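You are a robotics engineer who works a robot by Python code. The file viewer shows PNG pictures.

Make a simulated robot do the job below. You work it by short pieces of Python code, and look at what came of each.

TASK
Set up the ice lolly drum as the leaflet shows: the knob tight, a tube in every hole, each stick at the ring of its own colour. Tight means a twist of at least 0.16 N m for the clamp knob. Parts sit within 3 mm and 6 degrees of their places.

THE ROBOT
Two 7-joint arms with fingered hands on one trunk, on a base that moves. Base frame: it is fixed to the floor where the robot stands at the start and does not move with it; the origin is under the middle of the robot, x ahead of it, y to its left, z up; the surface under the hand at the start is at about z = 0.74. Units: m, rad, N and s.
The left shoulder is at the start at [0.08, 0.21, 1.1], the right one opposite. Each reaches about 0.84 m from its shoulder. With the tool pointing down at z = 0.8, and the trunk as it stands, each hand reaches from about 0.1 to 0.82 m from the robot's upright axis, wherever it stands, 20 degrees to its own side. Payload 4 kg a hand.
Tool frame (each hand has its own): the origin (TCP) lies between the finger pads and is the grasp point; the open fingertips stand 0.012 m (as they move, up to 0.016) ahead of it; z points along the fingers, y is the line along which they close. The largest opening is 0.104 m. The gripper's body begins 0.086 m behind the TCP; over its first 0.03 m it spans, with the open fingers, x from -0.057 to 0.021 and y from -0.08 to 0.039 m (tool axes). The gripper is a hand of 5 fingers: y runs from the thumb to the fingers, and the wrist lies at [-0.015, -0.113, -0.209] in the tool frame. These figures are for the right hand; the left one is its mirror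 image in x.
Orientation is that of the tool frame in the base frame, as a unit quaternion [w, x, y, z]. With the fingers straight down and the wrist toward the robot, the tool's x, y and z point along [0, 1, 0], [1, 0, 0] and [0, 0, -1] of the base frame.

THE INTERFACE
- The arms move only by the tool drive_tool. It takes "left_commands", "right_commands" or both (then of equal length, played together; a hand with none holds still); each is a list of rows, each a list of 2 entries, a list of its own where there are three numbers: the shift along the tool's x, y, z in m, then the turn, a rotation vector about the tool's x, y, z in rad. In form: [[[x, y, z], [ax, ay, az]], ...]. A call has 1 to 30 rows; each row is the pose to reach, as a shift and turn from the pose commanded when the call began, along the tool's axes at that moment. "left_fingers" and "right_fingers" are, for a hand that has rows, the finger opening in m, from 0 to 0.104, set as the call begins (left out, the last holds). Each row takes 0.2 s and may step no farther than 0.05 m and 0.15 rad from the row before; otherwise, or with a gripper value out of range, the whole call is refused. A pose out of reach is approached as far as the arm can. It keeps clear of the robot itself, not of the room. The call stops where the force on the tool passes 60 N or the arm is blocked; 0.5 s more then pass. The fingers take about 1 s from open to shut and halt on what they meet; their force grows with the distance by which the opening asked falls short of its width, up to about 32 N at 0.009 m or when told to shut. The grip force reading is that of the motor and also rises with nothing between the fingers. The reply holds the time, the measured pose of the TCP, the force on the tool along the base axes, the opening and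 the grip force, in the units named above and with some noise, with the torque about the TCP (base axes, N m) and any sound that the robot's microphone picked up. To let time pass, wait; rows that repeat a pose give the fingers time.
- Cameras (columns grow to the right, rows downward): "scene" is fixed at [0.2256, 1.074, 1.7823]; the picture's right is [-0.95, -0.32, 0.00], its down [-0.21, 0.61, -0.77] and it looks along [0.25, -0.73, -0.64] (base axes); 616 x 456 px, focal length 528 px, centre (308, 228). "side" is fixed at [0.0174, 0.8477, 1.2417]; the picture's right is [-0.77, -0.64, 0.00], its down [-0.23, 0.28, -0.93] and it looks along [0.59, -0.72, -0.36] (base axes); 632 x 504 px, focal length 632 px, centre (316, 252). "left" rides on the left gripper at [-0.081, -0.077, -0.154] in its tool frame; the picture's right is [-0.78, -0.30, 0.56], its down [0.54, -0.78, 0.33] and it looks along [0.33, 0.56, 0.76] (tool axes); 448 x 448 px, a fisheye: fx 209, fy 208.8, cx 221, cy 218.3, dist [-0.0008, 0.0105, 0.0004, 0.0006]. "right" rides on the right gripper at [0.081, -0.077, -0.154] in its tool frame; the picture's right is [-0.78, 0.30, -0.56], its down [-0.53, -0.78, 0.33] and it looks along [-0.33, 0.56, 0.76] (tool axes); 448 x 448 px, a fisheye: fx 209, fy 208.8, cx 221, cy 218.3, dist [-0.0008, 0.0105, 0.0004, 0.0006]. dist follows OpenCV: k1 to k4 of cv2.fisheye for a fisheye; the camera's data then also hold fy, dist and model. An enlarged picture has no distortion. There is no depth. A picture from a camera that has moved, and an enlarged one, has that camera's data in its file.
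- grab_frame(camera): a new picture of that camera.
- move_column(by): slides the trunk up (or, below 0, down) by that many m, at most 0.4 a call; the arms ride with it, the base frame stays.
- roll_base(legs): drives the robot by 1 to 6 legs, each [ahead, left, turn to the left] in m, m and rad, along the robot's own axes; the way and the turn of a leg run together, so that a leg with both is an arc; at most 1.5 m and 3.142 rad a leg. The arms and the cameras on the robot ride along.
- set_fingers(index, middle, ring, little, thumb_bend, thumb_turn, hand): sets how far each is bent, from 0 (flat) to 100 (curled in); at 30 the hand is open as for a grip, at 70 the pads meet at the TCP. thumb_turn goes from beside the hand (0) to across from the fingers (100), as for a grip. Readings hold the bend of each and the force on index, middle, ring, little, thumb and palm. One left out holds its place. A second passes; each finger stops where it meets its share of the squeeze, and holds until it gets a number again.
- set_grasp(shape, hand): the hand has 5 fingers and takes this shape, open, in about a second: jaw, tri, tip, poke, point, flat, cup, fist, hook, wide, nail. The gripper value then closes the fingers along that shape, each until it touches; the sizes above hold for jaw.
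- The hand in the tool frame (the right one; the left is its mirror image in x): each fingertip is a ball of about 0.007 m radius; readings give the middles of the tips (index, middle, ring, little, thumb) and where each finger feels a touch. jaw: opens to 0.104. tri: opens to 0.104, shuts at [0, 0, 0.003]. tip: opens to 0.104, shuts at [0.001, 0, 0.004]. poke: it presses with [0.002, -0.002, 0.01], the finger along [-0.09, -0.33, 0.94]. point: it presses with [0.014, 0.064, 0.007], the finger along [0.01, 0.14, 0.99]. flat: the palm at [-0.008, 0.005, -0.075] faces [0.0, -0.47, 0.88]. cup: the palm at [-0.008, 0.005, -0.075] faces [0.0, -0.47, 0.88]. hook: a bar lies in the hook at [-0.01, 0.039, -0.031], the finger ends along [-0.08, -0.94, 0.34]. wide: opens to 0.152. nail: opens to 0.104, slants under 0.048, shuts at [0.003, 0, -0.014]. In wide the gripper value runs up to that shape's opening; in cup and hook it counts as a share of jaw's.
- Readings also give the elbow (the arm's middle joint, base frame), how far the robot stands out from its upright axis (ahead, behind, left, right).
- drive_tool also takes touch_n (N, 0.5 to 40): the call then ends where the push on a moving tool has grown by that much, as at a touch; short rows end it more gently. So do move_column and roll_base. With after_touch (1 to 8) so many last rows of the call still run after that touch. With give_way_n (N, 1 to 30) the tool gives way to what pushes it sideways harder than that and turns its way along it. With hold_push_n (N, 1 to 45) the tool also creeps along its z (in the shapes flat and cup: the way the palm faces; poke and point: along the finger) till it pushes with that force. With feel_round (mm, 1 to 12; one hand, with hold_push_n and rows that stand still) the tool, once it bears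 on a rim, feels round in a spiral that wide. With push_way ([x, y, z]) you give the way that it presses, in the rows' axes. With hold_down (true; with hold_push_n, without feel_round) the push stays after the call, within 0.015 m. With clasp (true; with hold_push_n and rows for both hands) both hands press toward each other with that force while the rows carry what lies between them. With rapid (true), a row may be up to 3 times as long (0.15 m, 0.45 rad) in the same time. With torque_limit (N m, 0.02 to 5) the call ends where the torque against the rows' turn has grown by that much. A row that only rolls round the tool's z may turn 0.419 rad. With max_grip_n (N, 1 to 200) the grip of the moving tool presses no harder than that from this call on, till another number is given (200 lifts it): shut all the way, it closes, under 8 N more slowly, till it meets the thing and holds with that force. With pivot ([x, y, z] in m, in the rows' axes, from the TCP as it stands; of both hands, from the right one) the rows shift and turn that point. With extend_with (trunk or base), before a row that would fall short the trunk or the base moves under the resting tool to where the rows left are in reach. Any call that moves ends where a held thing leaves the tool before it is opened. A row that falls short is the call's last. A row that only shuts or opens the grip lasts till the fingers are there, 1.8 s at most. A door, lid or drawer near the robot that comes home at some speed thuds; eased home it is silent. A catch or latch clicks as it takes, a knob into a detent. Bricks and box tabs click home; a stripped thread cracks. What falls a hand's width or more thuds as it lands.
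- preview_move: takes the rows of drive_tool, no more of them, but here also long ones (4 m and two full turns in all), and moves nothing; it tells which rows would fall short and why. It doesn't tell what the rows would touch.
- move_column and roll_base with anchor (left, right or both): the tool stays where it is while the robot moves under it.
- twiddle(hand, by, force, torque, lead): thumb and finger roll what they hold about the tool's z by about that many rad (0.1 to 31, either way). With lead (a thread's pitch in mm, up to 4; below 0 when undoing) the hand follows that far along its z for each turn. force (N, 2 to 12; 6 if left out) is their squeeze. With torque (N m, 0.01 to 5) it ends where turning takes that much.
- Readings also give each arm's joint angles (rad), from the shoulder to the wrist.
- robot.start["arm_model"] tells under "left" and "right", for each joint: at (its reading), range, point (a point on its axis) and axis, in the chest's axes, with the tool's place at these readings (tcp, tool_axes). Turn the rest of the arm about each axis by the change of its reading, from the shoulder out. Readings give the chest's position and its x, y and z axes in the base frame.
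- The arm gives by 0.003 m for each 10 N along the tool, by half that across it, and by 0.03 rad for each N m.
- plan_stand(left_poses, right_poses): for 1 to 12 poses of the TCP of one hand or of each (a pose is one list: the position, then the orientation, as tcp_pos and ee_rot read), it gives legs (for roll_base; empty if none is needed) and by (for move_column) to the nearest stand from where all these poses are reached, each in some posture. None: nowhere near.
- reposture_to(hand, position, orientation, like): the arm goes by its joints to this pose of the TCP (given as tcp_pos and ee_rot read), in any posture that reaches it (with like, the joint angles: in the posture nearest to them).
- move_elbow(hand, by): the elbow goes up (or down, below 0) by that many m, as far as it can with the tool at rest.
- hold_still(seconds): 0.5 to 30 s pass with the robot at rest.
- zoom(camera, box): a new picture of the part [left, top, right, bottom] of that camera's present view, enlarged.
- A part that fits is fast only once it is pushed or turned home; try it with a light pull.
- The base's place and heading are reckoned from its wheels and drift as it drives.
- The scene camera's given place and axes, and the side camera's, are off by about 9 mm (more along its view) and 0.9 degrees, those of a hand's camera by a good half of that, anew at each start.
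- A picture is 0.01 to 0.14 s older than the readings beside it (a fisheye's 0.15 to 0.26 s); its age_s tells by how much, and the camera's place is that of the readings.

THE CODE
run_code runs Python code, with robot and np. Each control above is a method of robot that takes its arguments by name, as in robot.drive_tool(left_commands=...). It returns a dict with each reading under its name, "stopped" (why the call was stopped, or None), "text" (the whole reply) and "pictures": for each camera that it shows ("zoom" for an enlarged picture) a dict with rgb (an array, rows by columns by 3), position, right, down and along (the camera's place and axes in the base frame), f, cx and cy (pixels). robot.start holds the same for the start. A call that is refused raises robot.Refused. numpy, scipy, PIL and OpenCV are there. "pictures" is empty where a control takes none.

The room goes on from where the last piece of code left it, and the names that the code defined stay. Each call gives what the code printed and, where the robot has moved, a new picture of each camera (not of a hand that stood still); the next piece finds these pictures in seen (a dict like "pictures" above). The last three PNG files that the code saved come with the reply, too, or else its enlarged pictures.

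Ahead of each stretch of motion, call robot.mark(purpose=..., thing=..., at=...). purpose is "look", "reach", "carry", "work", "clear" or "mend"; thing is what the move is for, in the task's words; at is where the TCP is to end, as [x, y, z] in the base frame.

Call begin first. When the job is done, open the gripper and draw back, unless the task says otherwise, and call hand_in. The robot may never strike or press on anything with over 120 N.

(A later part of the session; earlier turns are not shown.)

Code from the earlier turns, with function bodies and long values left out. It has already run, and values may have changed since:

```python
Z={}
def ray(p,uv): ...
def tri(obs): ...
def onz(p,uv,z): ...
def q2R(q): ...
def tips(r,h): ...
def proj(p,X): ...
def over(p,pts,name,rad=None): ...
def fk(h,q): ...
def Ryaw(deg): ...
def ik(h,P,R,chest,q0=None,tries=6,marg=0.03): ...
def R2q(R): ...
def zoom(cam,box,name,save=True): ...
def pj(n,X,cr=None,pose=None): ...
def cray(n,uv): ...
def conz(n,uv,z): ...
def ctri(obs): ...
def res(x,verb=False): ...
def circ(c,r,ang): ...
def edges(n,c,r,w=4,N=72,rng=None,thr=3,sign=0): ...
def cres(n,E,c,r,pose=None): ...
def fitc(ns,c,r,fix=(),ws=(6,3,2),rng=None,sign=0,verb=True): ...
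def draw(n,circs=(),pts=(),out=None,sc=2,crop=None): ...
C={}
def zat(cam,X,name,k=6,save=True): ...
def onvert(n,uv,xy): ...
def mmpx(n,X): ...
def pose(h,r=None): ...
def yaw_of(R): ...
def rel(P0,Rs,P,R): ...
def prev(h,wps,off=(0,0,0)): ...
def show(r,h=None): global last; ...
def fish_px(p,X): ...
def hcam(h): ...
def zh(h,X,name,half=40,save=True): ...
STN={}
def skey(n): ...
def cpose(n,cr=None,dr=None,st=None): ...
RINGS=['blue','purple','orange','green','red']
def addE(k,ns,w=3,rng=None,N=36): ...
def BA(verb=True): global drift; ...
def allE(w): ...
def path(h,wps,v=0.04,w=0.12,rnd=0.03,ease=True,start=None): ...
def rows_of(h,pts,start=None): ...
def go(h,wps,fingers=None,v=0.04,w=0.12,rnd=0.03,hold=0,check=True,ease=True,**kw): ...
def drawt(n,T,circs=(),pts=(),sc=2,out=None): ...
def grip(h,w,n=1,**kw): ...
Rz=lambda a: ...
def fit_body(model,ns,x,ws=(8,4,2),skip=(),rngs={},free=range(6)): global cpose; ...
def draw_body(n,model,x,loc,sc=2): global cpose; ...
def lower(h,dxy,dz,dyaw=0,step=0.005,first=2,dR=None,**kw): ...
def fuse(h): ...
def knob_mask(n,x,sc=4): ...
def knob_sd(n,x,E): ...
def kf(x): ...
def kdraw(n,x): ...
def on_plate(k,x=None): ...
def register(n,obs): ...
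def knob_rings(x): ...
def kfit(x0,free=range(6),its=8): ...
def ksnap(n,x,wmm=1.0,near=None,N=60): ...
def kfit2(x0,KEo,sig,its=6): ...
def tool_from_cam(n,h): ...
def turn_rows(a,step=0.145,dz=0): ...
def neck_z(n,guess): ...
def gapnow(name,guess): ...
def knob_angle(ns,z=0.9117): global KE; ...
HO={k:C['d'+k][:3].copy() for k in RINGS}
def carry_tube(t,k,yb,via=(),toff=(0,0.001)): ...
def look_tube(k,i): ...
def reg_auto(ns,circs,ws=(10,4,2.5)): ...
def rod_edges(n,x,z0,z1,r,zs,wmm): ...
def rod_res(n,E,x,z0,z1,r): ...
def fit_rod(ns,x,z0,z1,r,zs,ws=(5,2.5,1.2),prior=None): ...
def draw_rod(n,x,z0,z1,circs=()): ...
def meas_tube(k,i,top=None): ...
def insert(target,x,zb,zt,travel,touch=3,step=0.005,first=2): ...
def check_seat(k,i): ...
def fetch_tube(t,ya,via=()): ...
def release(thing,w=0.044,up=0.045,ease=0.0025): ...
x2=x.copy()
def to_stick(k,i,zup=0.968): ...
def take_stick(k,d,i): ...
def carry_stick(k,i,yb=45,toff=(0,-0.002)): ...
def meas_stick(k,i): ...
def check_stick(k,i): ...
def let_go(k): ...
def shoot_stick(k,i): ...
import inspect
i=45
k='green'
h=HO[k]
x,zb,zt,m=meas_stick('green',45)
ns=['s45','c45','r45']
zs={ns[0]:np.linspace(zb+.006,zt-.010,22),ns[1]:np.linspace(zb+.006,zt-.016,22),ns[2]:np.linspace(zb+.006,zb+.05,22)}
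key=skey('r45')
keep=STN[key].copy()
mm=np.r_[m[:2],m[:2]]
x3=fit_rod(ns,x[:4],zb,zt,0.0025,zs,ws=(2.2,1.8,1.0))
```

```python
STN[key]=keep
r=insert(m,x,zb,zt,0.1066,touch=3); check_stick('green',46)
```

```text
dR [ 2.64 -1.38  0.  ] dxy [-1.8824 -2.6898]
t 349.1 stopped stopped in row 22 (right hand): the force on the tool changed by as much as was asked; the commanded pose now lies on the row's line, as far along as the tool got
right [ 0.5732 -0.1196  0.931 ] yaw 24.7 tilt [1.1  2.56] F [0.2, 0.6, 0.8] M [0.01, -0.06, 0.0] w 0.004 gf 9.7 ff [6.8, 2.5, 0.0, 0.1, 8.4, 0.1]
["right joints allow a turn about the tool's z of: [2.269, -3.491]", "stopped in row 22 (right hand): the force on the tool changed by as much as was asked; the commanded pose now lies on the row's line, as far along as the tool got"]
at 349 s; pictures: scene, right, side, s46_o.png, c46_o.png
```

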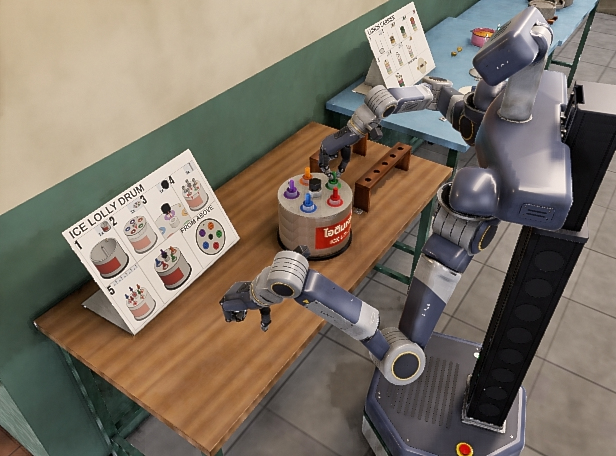

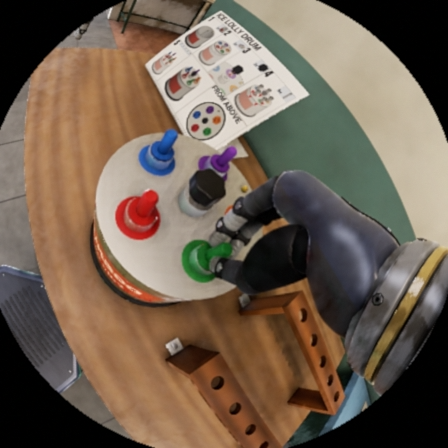

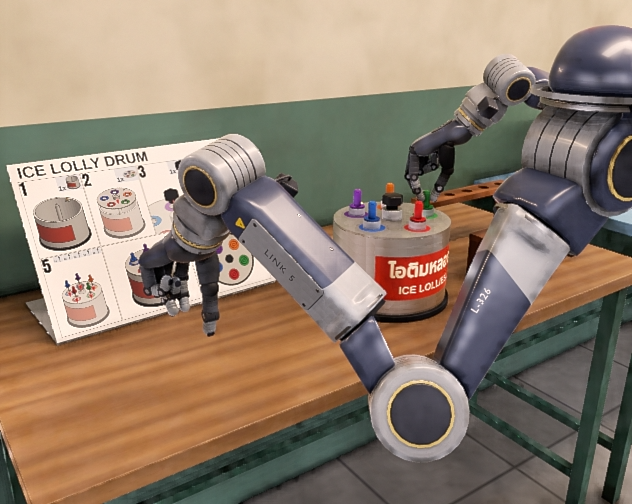

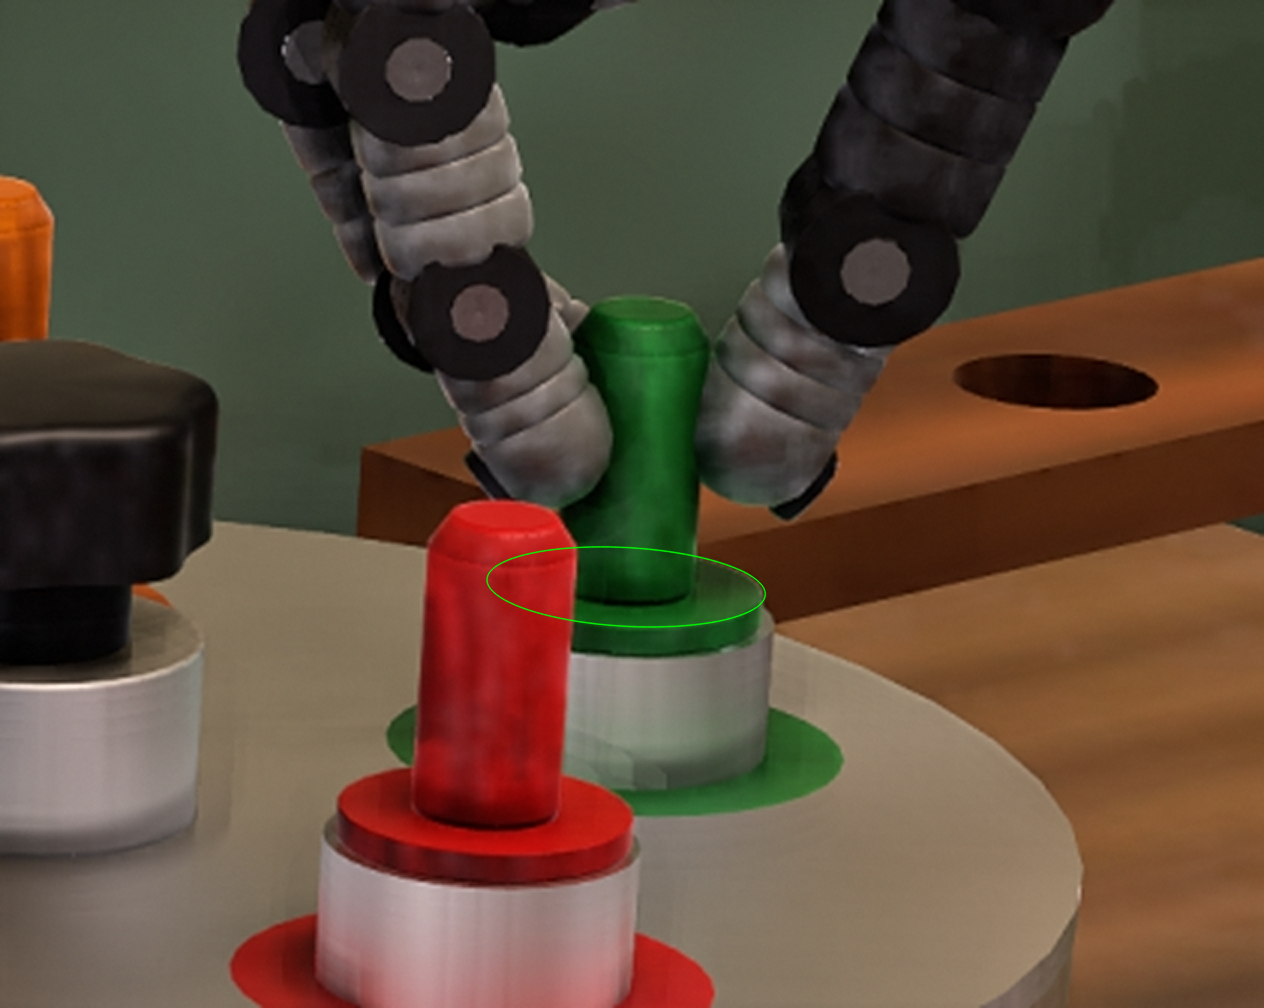

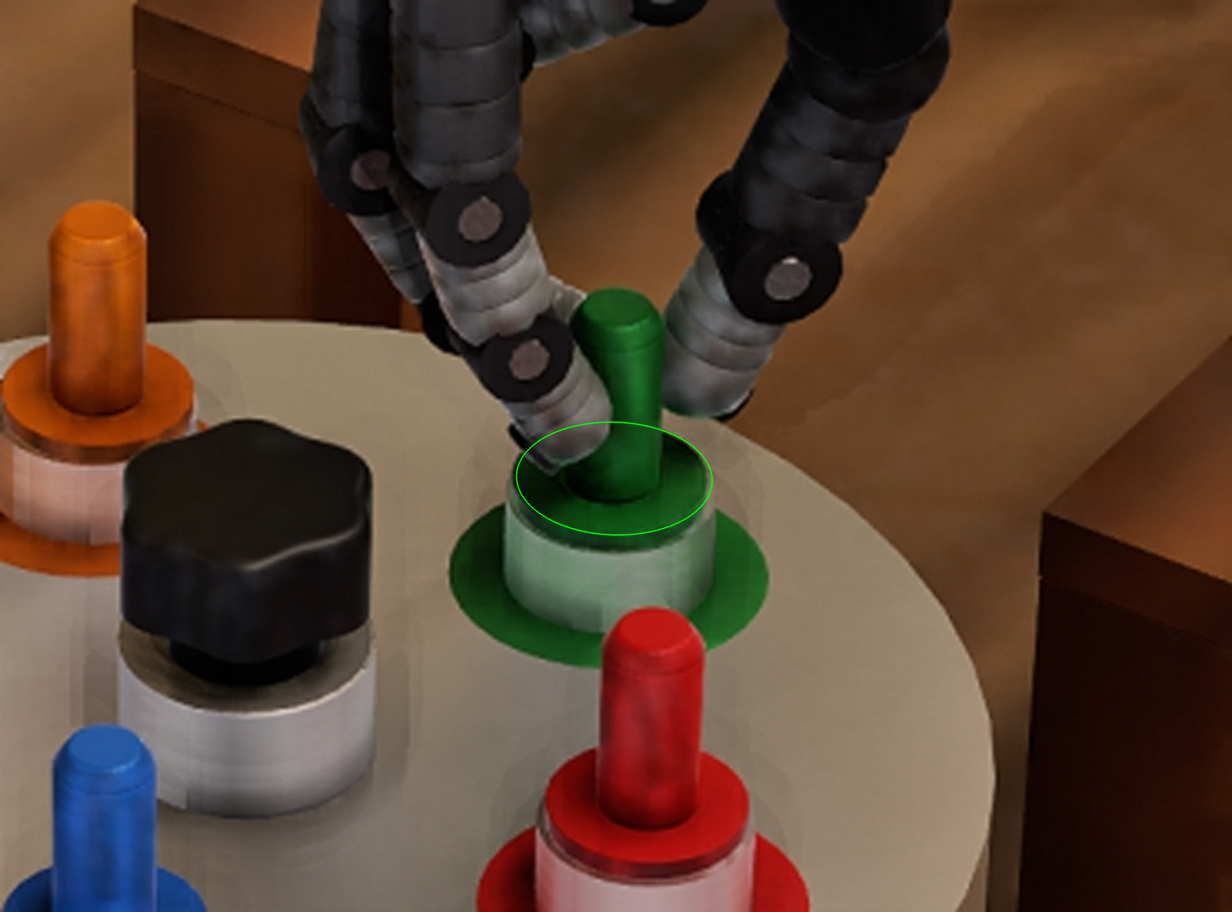

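```python
let_go('green')
P,R=pose('right')
robot.mark(purpose='clear',thing='ice lolly drum',at=[0.48,-0.29,1.01])
r=go('right',[([P[0],P[1],0.990],25),([0.48,-0.29,1.01],25)],v=0.035,rnd=0.018,fingers=0.036)
zat('side',[0.608,-0.064,0.905],'fs',5.5,False);zat('scene',[0.608,-0.064,0.895],'fc',6,False)
caps=[np.r_[HO[k][:2],0.9113,0.0139] for k in HO]
for k in HO:
    c,_=fitc(['fs','fc'],[HO[k][0],HO[k][1],0.9113],0.0139,fix=(3,),ws=(4,2),rng=(60,300));print(k,((c[:3]-np.r_[HO[k][:2],0.9113])*1000).round(1))
draw('fs',caps);draw('fc',caps)
zoom('scene',[55,140,255,340],'leaf_end')
```

```text
t 350.8 stopped None
right [ 0.5732 -0.1197  0.9307] yaw 24.9 tilt [1.09 2.56] F [1.1, -0.7, -0.8] M [-0.01, 0.02, 0.0] w 0.0362 gf 0.0 ff [0.0, 0.0, 0.0, 0.0, 0.1, 0.0]
["right joints allow a turn about the tool's z of: [2.269, -3.491]"]
[[0.0086, 0.0252, 0.0036], [-0.0092, 0.0246, 0.0034]] [0.0009, -0.0255, 0.0028]
t 353.7 stopped None
right [ 0.4812 -0.2901  1.0088] yaw 24.9 tilt [-0.12 -0.19] F [-0.8, 0.5, -0.2] M [0.0, -0.01, 0.03] w 0.0363 gf 0.1 ff [0.1, 0.0, 0.0, 0.0, 0.1, 0.1]
["right joints allow a turn about the tool's z of: [1.047, -1.92]"]
[0.6057 0.002  0.911 ] D 27.8 {'fs': (62, 0.33), 'fc': (56, 0.18)}
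blue [ 1.1  0.1 -0.3]
[ 0.6693 -0.0419  0.9109] D 27.8 {'fs': (57, 0.22), 'fc': (52, 0.14)}
purple [-0.1 -1.2 -0.4]
[ 0.6481 -0.1157  0.9109] D 27.8 {'fs': (25, 0.27), 'fc': (64, 0.18)}
orange [-0.8 -0.2 -0.4]
[ 0.5717 -0.1199  0.911 ] D 27.8 {'fs': (41, 0.56), 'fc': (49, 0.41)}
green [ 0.3 -0.7 -0.3]
[ 0.5445 -0.048   0.9109] D 27.8 {'fs': (61, 0.22), 'fc': (52, 0.25)}
red [ 0.4 -1.4 -0.4]
at 354 s; pictures: scene, right, side, fs_o.png, fc_o.png, leaf_end.png
```

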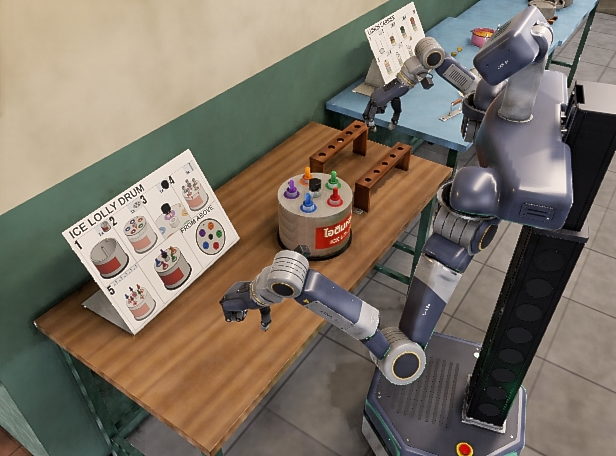

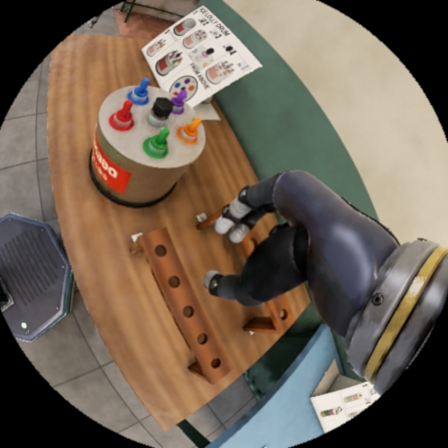

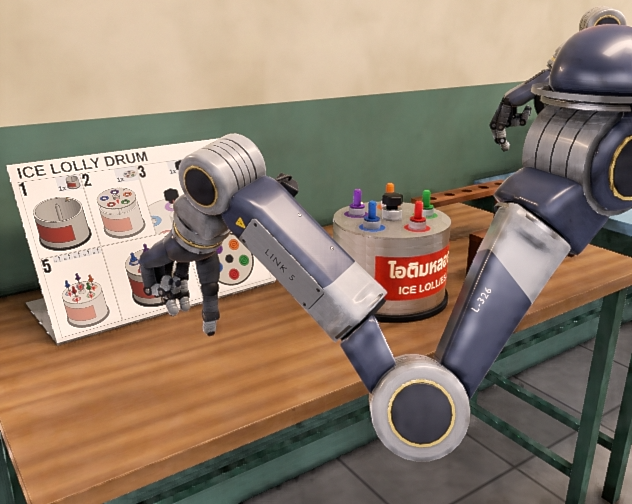

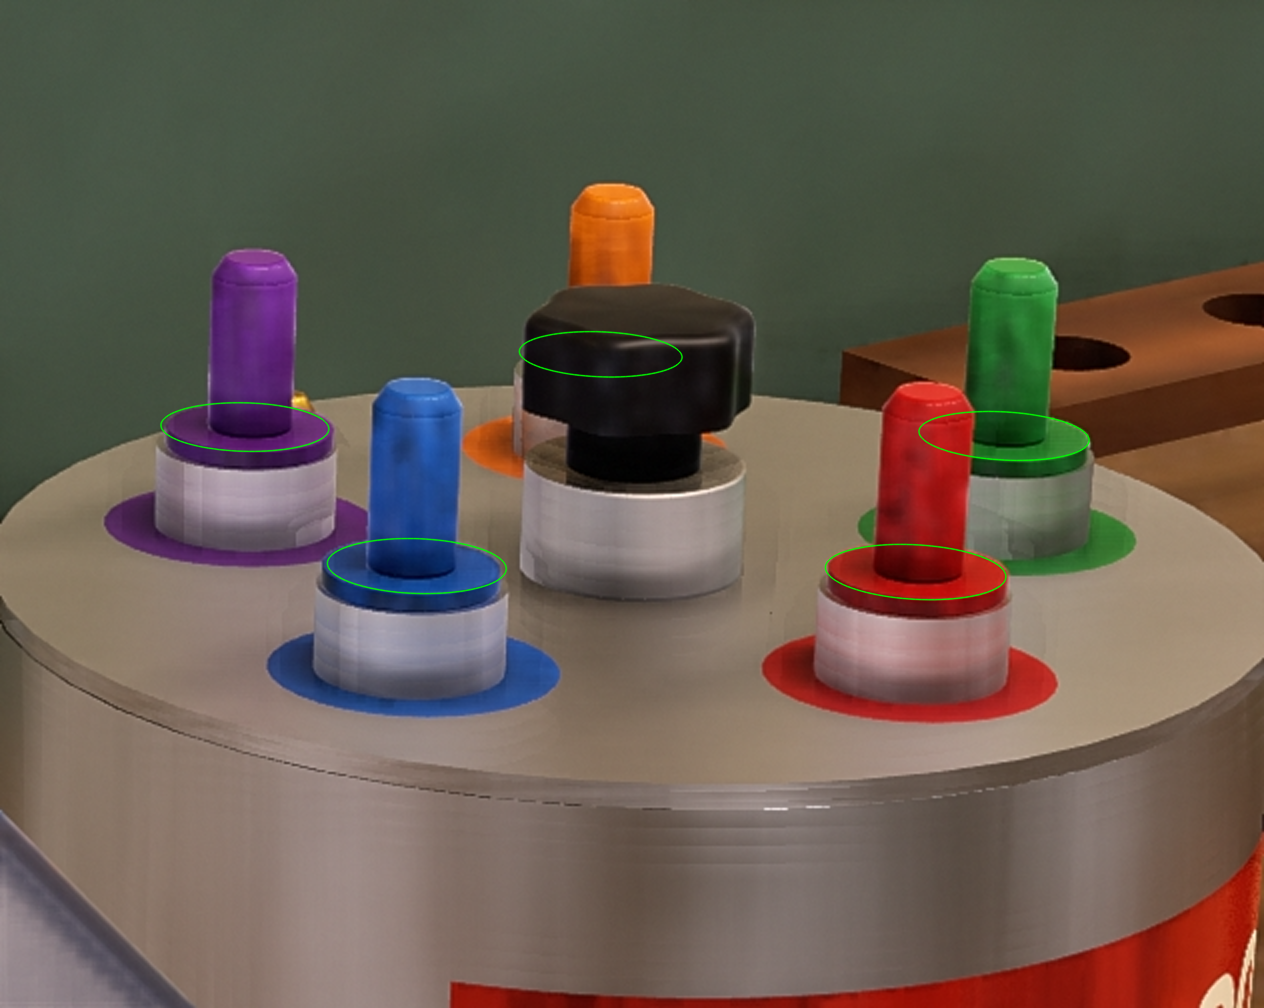

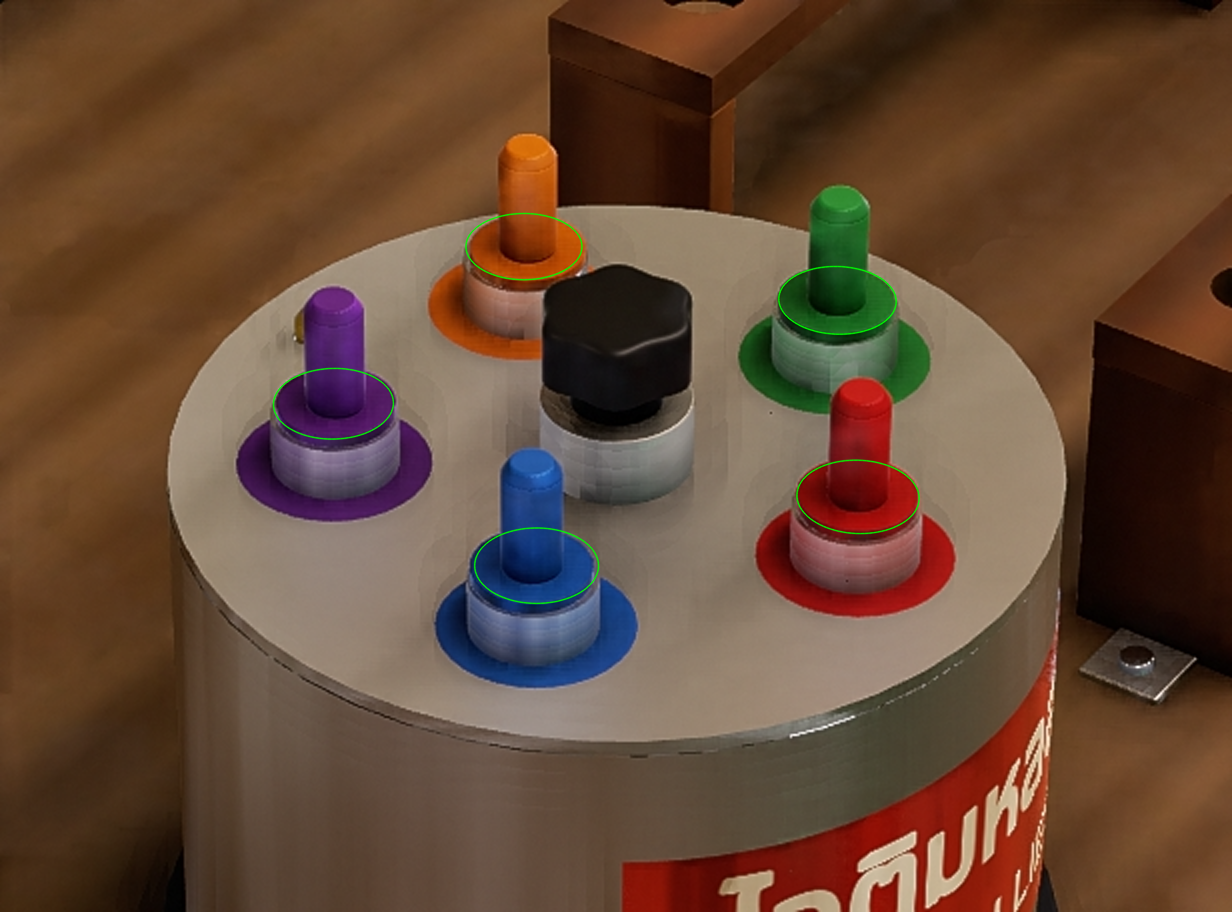

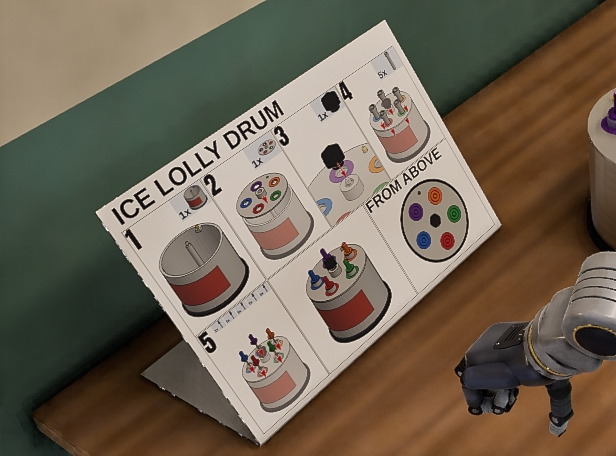

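Request:
hand_in()

```text
Handed in.
```

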